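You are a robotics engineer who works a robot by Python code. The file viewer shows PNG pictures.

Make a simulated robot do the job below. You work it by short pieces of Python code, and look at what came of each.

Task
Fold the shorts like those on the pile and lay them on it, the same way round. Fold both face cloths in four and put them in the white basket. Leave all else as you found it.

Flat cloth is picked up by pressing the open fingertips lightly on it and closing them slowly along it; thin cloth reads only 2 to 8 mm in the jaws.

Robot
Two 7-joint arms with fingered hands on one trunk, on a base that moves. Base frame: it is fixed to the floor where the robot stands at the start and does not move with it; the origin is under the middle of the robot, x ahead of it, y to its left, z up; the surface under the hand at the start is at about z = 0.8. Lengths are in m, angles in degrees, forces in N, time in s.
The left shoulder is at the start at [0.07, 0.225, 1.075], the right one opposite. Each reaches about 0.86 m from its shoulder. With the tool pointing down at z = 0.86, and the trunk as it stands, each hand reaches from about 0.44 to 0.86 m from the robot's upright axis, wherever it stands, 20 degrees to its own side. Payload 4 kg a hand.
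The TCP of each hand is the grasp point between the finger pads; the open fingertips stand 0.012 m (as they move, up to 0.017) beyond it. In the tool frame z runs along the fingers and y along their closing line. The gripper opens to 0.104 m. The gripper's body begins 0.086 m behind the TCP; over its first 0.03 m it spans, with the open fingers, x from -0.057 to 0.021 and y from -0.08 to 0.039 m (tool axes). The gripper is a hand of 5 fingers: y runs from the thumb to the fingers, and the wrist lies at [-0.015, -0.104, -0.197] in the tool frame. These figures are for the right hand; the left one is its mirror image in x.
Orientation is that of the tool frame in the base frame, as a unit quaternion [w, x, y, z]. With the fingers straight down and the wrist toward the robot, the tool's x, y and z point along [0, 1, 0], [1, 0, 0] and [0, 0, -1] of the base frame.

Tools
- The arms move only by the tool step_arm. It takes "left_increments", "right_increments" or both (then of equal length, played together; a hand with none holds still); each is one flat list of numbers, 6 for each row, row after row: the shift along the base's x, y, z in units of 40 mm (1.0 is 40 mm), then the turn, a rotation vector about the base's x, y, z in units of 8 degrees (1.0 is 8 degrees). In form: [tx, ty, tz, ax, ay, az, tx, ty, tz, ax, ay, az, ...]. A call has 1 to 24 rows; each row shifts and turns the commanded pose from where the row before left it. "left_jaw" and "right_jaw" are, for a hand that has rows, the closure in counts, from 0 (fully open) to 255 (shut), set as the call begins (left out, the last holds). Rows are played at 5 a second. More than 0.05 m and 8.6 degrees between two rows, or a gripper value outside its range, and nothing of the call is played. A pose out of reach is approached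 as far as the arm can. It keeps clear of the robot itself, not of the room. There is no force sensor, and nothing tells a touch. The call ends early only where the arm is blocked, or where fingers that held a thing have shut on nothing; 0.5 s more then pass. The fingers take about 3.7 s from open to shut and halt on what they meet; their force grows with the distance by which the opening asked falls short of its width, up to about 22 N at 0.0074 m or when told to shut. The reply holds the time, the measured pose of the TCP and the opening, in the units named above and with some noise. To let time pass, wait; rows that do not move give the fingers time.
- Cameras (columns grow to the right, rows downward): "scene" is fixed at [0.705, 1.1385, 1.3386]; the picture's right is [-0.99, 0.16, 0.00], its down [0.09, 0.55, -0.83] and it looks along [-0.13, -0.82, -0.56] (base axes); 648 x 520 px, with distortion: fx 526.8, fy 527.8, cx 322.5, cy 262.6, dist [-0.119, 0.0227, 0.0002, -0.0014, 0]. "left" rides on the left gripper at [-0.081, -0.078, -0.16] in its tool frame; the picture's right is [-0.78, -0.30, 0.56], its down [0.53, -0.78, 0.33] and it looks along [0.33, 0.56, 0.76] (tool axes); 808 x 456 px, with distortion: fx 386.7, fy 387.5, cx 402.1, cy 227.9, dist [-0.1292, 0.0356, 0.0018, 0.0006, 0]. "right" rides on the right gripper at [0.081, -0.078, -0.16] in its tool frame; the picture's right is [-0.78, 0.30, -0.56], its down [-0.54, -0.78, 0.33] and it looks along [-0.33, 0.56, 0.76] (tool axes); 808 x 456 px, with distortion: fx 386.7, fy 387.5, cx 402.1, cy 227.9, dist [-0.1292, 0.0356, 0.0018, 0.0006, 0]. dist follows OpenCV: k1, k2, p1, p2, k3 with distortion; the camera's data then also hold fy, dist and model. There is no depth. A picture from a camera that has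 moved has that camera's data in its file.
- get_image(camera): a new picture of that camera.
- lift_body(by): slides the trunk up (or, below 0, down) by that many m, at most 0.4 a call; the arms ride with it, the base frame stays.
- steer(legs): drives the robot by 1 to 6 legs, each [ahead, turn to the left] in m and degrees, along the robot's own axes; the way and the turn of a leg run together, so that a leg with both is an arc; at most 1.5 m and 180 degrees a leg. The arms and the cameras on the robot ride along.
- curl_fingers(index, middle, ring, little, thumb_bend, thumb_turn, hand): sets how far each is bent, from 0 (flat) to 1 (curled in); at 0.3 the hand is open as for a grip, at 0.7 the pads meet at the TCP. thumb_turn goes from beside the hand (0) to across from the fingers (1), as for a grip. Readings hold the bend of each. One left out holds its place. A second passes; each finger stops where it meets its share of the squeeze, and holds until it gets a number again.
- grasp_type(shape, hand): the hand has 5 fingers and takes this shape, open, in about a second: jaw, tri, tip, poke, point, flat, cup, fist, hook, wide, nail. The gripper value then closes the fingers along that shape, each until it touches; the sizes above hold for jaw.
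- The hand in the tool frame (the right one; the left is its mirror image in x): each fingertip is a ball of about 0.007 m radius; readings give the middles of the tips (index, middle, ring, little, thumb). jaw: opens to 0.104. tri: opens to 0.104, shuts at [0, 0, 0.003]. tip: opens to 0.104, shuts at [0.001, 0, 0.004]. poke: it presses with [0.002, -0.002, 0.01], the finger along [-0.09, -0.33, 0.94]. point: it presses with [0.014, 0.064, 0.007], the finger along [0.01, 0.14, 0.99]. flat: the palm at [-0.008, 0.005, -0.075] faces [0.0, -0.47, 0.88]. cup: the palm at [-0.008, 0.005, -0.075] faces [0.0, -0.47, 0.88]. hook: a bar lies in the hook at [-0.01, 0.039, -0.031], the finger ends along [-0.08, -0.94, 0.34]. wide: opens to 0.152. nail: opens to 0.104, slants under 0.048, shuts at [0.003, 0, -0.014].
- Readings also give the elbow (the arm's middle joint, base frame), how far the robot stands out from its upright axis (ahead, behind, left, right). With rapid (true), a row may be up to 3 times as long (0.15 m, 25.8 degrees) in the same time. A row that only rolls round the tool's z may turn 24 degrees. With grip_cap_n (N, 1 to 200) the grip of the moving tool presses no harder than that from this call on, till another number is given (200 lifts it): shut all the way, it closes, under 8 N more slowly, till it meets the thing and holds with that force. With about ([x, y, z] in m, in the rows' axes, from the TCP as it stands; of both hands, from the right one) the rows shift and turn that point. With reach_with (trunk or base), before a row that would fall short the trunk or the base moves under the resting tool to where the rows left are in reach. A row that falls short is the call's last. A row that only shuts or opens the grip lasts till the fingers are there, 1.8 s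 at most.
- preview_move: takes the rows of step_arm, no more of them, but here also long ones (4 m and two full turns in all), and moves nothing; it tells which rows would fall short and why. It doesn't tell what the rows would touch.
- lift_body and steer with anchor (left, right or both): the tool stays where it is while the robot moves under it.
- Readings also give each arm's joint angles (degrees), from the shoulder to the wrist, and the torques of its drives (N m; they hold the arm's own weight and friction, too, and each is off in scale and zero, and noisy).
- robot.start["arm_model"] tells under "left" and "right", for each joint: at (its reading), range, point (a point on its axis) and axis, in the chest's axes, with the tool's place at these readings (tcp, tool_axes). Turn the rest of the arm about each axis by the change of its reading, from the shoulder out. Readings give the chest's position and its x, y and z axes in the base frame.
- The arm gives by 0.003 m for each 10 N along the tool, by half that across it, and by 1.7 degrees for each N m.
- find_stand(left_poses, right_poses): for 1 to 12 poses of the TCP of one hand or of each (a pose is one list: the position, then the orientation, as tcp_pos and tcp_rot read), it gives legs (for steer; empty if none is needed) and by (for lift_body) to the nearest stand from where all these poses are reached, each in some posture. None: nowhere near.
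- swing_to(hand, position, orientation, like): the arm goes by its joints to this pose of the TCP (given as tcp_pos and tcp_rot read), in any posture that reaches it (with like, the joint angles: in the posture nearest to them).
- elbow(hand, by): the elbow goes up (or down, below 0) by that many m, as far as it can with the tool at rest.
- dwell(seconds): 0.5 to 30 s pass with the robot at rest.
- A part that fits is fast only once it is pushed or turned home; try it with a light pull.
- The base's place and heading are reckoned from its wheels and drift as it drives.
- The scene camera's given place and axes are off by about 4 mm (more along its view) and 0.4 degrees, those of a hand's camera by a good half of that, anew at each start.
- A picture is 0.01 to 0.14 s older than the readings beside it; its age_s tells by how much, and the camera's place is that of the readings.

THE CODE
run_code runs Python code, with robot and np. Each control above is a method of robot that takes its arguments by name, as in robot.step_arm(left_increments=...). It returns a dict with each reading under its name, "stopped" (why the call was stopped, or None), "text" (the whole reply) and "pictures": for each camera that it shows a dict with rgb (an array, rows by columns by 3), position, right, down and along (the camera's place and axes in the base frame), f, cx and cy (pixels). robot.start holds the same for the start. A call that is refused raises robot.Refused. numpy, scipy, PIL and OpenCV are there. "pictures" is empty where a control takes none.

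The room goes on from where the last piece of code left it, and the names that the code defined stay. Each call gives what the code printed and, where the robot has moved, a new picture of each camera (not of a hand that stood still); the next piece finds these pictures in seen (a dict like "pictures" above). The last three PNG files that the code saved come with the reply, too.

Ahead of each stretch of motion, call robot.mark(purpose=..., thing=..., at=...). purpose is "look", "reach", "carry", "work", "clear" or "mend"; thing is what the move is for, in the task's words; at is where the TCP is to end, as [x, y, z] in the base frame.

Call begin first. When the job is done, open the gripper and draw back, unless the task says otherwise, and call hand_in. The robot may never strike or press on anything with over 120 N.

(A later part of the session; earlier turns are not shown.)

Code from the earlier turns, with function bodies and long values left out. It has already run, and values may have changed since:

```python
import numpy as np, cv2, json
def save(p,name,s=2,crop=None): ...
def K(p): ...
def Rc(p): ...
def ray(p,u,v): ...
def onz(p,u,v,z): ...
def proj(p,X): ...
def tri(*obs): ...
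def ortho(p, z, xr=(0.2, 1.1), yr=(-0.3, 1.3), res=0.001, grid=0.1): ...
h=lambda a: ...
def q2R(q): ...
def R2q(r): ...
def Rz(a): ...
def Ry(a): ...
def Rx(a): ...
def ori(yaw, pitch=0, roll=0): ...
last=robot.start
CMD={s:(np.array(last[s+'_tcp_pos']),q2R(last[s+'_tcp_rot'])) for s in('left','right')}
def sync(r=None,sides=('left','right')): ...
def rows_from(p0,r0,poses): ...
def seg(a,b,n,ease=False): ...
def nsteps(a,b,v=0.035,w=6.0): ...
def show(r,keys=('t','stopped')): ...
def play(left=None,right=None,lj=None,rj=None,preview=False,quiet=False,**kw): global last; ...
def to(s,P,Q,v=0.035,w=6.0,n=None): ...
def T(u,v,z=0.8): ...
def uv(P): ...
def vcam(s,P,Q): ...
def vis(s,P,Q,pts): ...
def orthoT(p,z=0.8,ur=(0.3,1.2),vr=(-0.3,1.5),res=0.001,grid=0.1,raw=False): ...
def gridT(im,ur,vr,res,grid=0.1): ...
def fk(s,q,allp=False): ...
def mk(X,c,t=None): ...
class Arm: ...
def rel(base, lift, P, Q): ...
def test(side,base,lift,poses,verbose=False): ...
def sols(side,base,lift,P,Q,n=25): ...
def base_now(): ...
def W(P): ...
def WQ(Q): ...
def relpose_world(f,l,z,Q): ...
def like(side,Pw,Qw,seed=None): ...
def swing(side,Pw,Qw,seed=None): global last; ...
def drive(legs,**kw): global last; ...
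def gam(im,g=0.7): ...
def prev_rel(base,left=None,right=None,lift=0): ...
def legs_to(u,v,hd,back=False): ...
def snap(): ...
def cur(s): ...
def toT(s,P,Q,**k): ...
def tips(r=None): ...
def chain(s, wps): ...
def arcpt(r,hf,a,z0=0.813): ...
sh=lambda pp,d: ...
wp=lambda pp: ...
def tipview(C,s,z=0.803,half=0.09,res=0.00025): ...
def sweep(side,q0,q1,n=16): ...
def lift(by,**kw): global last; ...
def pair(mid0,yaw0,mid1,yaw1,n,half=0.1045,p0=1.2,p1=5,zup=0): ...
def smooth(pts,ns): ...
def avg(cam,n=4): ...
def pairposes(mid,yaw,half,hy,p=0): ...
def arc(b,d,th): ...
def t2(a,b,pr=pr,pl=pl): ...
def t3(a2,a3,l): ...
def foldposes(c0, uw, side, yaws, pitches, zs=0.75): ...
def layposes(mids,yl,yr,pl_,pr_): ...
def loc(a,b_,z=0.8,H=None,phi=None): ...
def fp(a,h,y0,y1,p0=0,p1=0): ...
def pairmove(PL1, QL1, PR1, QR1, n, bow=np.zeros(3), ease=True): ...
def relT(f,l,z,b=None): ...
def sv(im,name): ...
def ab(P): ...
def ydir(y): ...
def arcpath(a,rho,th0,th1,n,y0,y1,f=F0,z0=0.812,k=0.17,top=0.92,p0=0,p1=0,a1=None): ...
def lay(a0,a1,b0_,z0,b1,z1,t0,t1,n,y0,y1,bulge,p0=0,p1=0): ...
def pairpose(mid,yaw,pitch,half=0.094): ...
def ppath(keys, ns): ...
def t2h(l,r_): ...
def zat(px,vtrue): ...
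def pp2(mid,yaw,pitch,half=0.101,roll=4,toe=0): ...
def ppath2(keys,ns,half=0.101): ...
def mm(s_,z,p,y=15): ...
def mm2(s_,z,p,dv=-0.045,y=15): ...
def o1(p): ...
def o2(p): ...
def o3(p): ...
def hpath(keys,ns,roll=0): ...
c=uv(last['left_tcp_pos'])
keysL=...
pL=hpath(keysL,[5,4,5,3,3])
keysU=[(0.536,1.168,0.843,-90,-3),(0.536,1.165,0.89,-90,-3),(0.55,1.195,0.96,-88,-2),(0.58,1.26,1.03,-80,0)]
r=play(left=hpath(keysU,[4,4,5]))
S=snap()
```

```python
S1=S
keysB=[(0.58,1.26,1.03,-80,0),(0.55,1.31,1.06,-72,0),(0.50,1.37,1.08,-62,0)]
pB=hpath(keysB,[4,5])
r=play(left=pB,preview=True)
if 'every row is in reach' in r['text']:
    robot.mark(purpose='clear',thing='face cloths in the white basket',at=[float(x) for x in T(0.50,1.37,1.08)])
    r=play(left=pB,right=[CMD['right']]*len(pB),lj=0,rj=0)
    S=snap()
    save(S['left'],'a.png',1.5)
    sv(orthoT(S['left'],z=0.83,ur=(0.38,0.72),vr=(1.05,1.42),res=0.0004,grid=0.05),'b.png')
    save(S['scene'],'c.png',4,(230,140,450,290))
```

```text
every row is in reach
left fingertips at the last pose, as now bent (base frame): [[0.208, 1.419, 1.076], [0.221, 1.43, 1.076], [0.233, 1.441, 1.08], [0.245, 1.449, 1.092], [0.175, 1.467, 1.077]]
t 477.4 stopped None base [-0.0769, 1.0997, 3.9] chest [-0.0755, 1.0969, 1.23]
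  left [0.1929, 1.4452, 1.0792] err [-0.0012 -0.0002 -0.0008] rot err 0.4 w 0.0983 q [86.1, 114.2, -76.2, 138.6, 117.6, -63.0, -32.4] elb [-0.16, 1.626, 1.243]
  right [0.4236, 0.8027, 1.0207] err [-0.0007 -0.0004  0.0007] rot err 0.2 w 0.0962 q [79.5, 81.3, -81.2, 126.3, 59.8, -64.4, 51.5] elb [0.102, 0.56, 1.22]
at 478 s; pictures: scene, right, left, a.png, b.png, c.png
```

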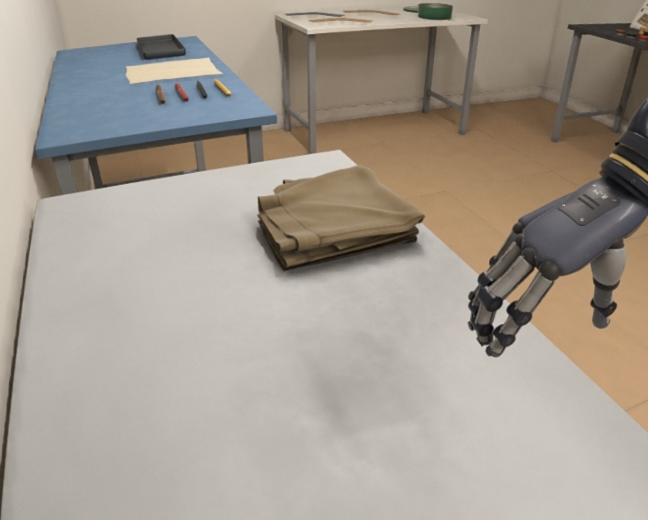

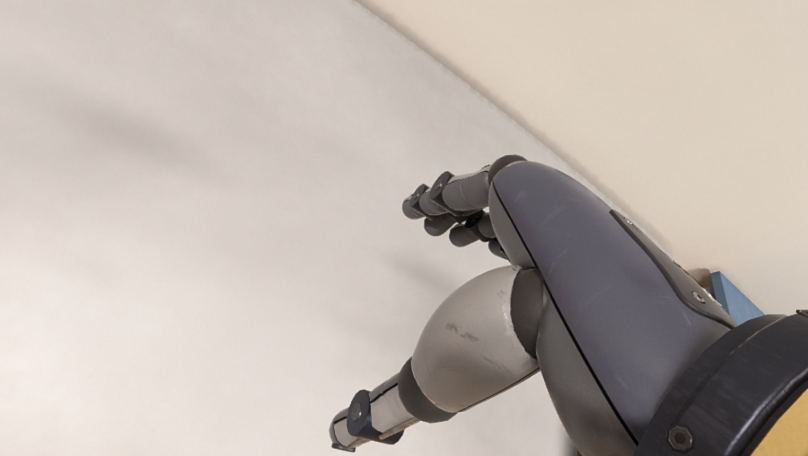

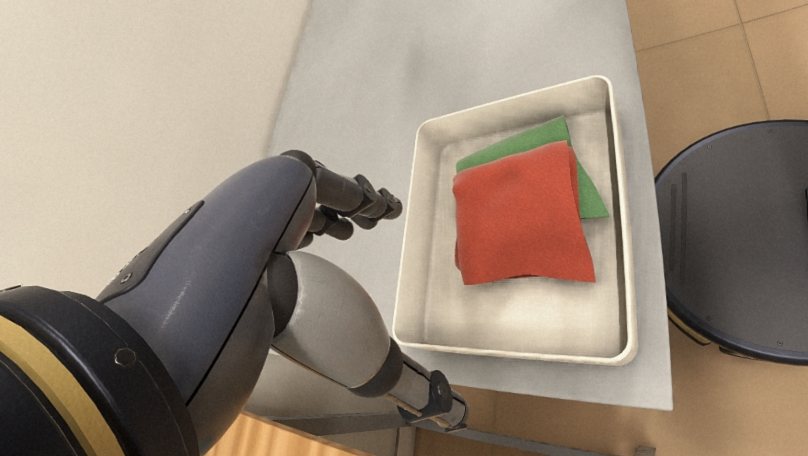

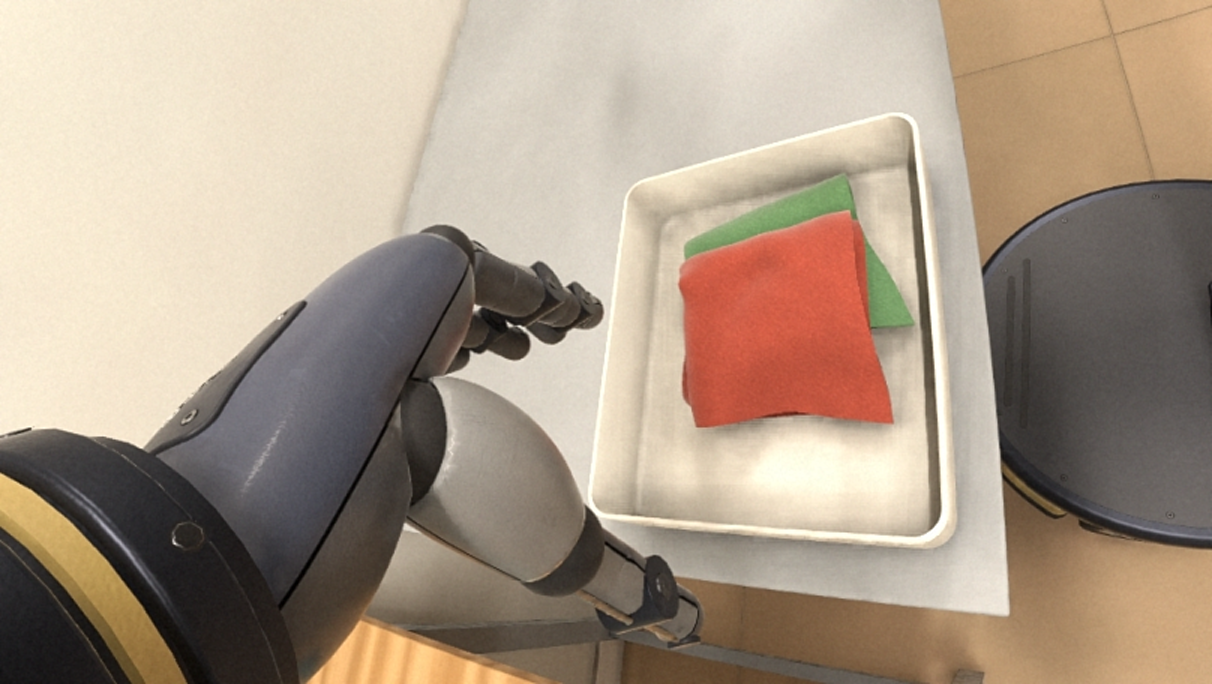

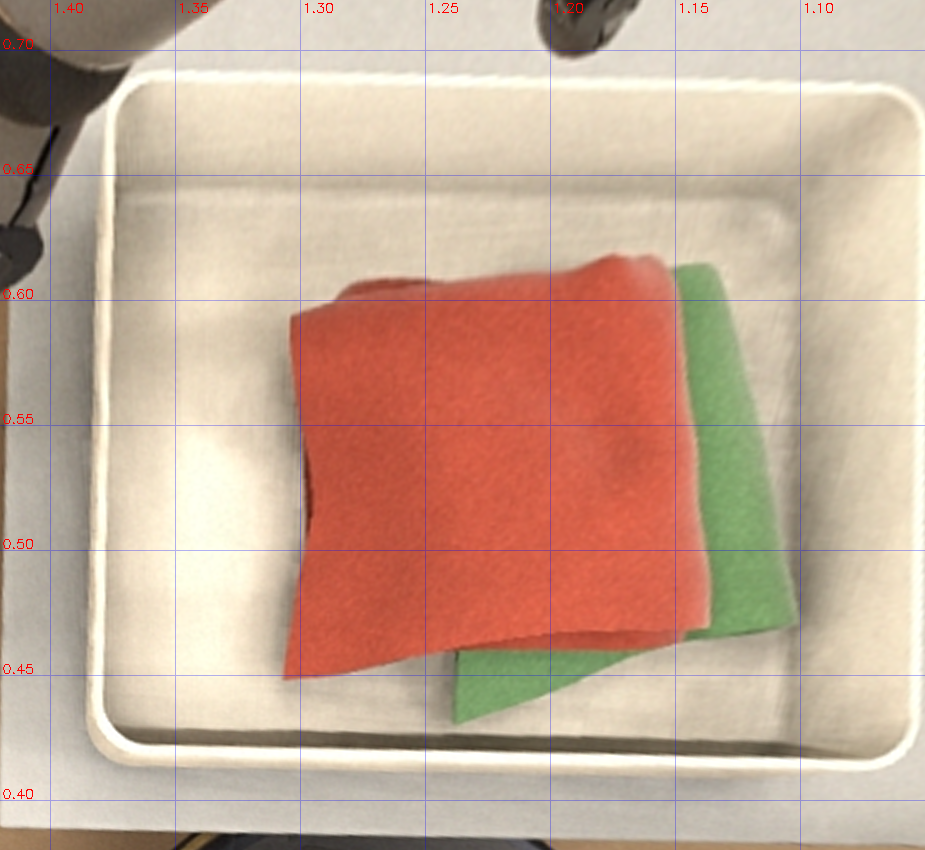

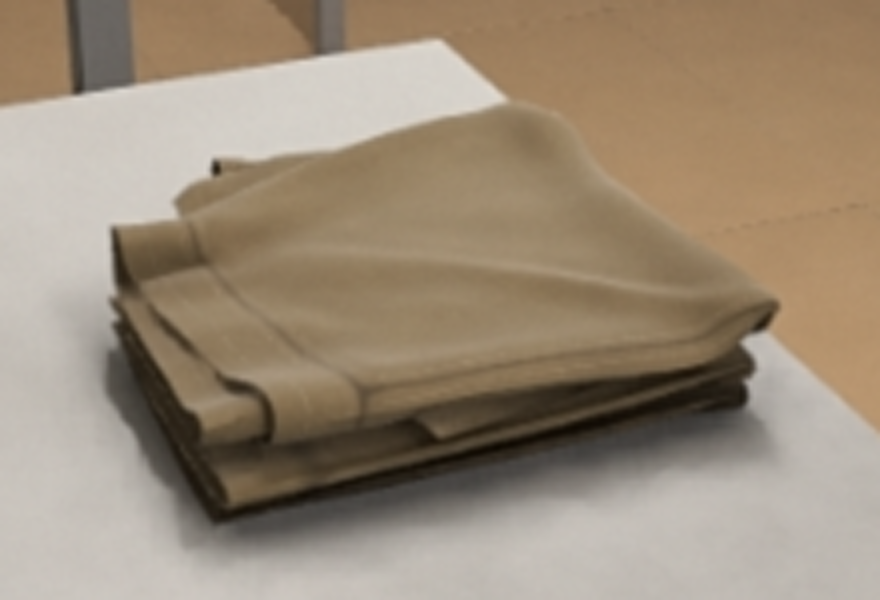

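```python
A=avg('left',6) if False else S['left']
ur=(0.42,0.64);vr=(1.08,1.33);res=0.001
zs=np.arange(0.80,0.875,0.0015)
def hp(im):
    g=im.astype(np.float32).sum(2)
    g=np.log(g+10)
    return cv2.GaussianBlur(g,(0,0),0.9)-cv2.GaussianBlur(g,(0,0),4)
sc=[]
for z in zs:
    a=hp(orthoT(S1['left'],z,ur,vr,res,raw=True));b=hp(orthoT(A,z,ur,vr,res,raw=True))
    w=lambda x:cv2.GaussianBlur(x,(0,0),10)
    sc.append(w(a*b)/np.sqrt(w(a*a)*w(b*b)+1e-12))
sc=np.array(sc);Z=zs[sc.argmax(0)];C=sc.max(0)
np.set_printoptions(linewidth=200)
vv=np.arange(1.30,1.11,-0.02)
print('v    ',vv.round(2))
for u in np.arange(0.60,0.45,-0.02):
    i=int((ur[1]-u)/res)
    print(round(u,2),[f"{Z[i,int((vr[1]-v)/res)]:.3f}({C[i,int((vr[1]-v)/res)]:.1f})" for v in vv])
save(S['left'],'a.png',4,(400,70,650,310))
save(robot.start['pictures']['scene'],'b.png',2)
save(S['scene'],'c.png',2)
```

```text
v     [1.3  1.28 1.26 1.24 1.22 1.2  1.18 1.16 1.14 1.12]
0.6 ['0.848(0.8)', '0.849(0.9)', '0.851(0.9)', '0.858(0.8)', '0.863(0.9)', '0.870(0.8)', '0.861(0.5)', '0.849(0.5)', '0.840(0.6)', '0.831(0.8)']
0.58 ['0.846(0.9)', '0.851(0.8)', '0.852(0.9)', '0.858(0.7)', '0.863(0.9)', '0.869(0.9)', '0.861(0.7)', '0.855(0.7)', '0.846(0.4)', '0.831(0.7)']
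0.56 ['0.843(0.5)', '0.851(0.4)', '0.857(0.5)', '0.860(0.5)', '0.860(0.4)', '0.866(0.5)', '0.860(0.9)', '0.857(0.9)', '0.848(0.3)', '0.831(0.7)']
0.54 ['0.809(0.7)', '0.809(0.8)', '0.854(0.4)', '0.858(0.5)', '0.857(0.5)', '0.858(0.5)', '0.860(0.8)', '0.857(0.9)', '0.849(0.4)', '0.833(0.7)']
0.52 ['0.809(0.9)', '0.809(0.9)', '0.806(0.3)', '0.851(0.4)', '0.857(0.5)', '0.861(0.6)', '0.861(0.8)', '0.858(0.9)', '0.849(0.4)', '0.833(0.7)']
0.5 ['0.807(0.7)', '0.807(0.7)', '0.830(0.3)', '0.849(0.5)', '0.857(0.5)', '0.861(0.6)', '0.860(0.7)', '0.854(0.9)', '0.849(0.7)', '0.834(0.6)']
0.48 ['0.806(0.7)', '0.821(0.6)', '0.830(0.5)', '0.851(0.5)', '0.855(0.7)', '0.858(0.7)', '0.855(0.6)', '0.848(0.6)', '0.845(0.5)', '0.833(0.6)']
0.46 ['0.818(0.8)', '0.822(0.8)', '0.828(0.7)', '0.851(0.2)', '0.852(0.3)', '0.857(0.4)', '0.852(0.5)', '0.845(0.5)', '0.834(0.5)', '0.830(0.7)']
at 478 s; pictures: a.png, b.png, c.png
```

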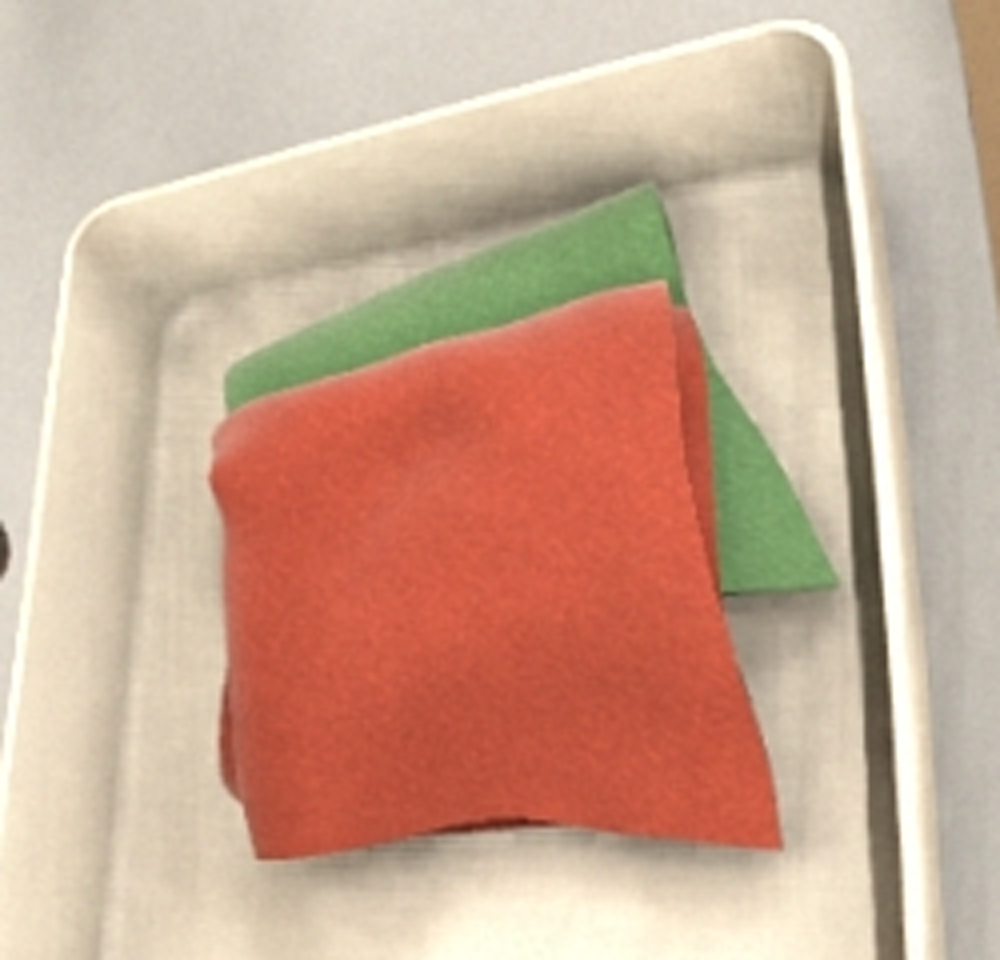

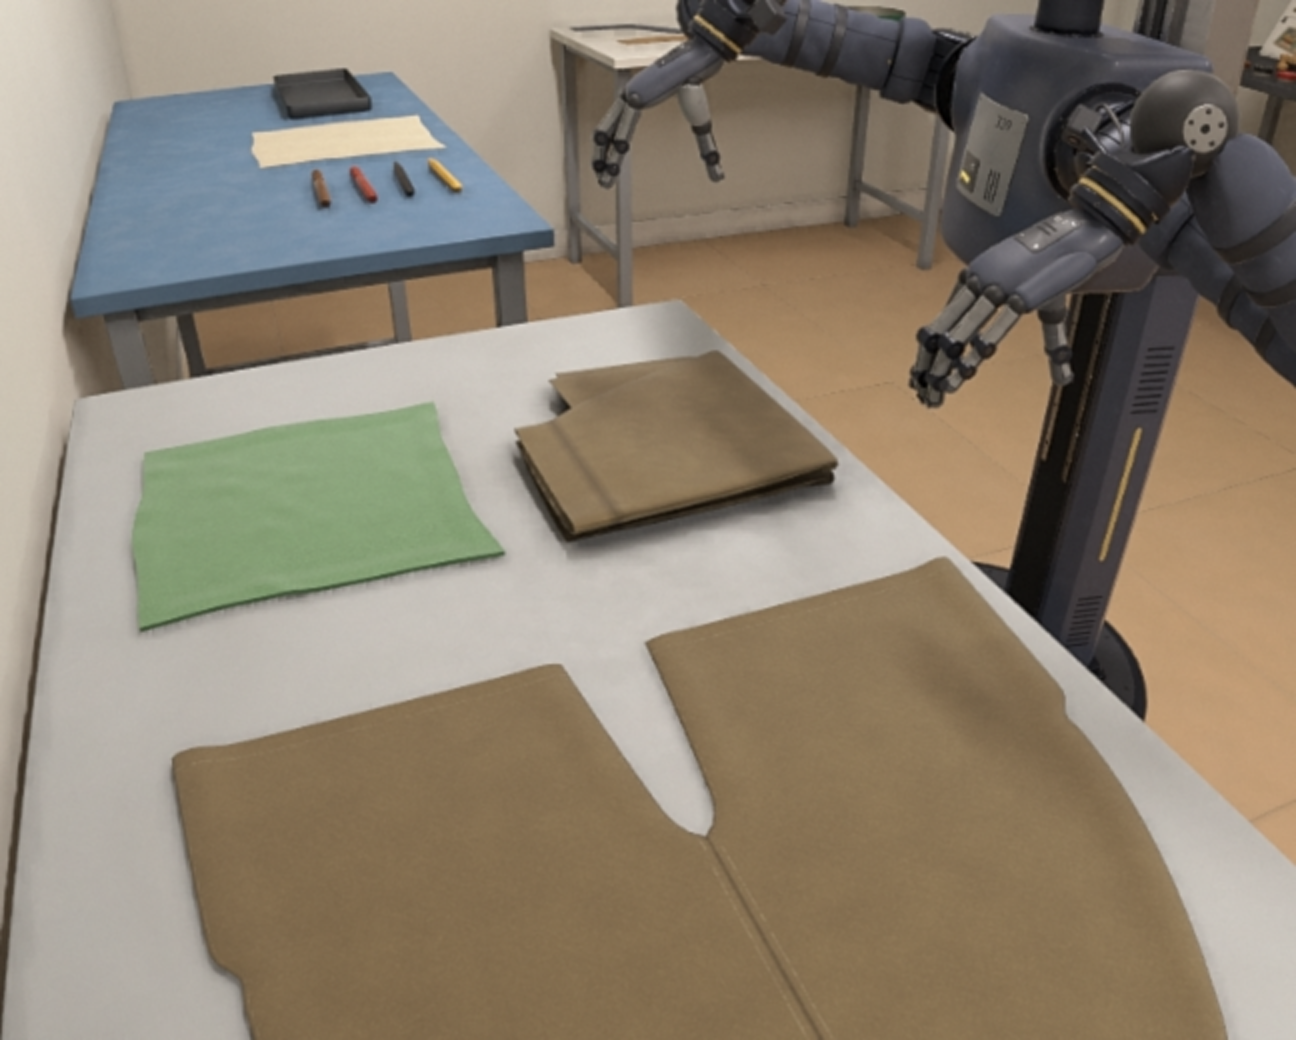

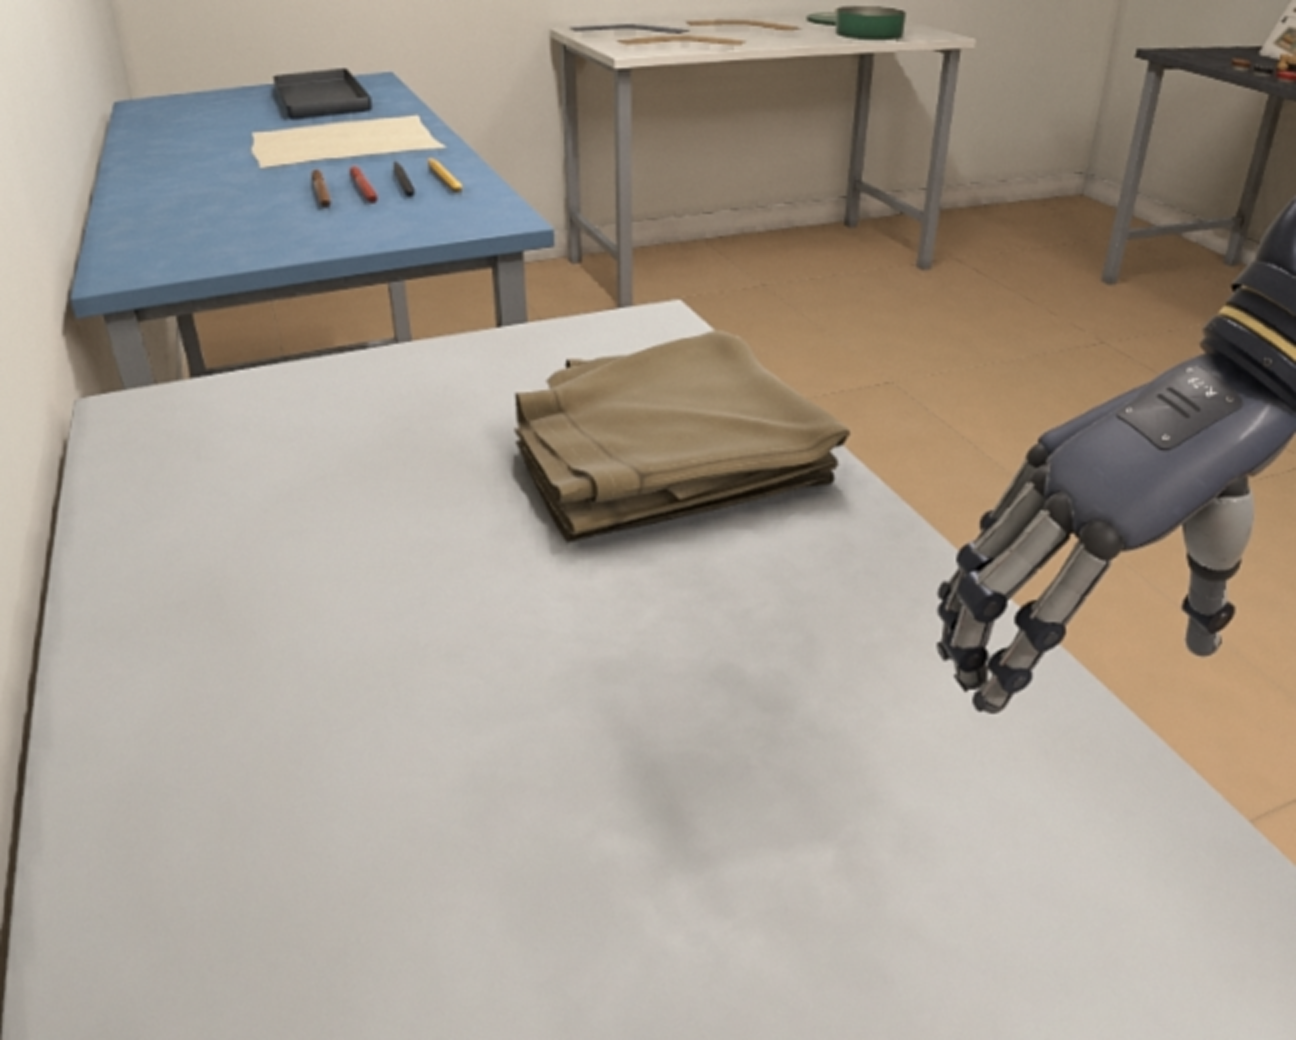

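```python
ur=(0.38,0.70);vr=(1.05,1.40)
zs=np.arange(0.785,0.885,0.001)
sc=[]
for z in zs:
    a=hp(orthoT(S1['left'],z,ur,vr,res,raw=True));b=hp(orthoT(A,z,ur,vr,res,raw=True))
    w=lambda x:cv2.GaussianBlur(x,(0,0),6)
    sc.append(w(a*b)/np.sqrt(w(a*a)*w(b*b)+1e-12))
sc=np.array(sc);Z=zs[sc.argmax(0)];C=sc.max(0)
for n,(u,v) in dict(floor1=(0.46,1.345),floor2=(0.61,1.335),floor3=(0.44,1.16),floor4=(0.63,1.25),greenCorner=(0.443,1.232),greenFoldNear=(0.475,1.11),greenFoldFar=(0.60,1.14),rimNear=(0.412,1.10),redCornerNear=(0.455,1.30),redCornerFar=(0.585,1.305)).items():
    i=int((ur[1]-u)/res);j=int((vr[1]-v)/res);print(n,Z[i,j].round(3),C[i,j].round(2))
sv(orthoT(S['left'],z=0.865,ur=(0.36,0.72),vr=(1.03,1.44),res=0.0005,grid=0.05),'a.png')
print(last['left_width'],last['right_width'],uv(last['left_tcp_pos']),uv(last['right_tcp_pos']))
```

```text
floor1 0.796 0.56
floor2 0.838 0.32
floor3 0.812 0.66
floor4 0.828 0.5
greenCorner 0.81 0.76
greenFoldNear 0.83 0.78
greenFoldFar 0.838 0.78
rimNear 0.873 0.96
redCornerNear 0.818 0.92
redCornerFar 0.847 0.92
0.0983 0.0962 [0.4987 1.3701 1.0792] [0.5861 0.693  1.0207]
at 478 s; pictures: a.png
```

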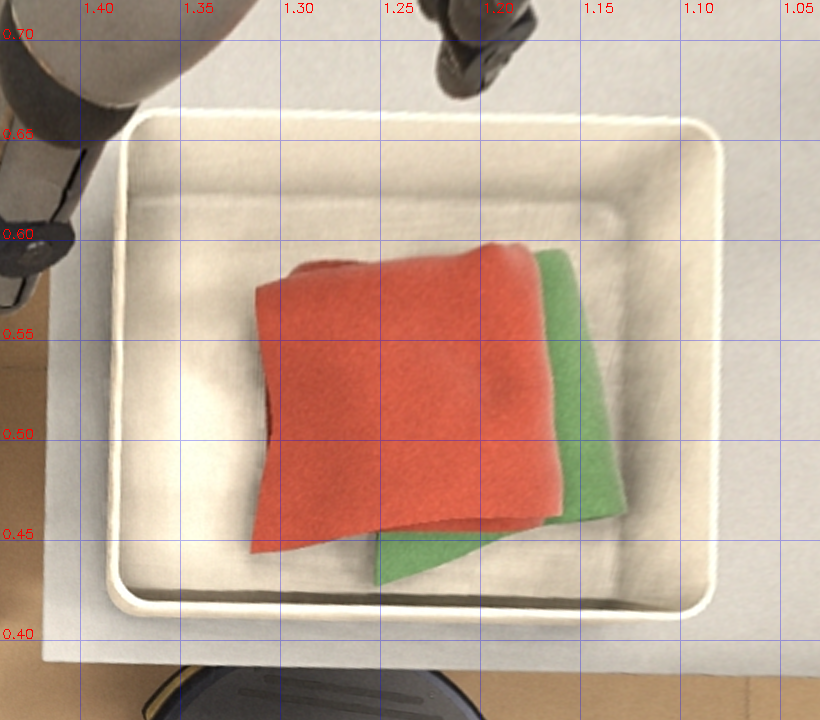

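Request:
hand_in()

```text
Handed in.
```

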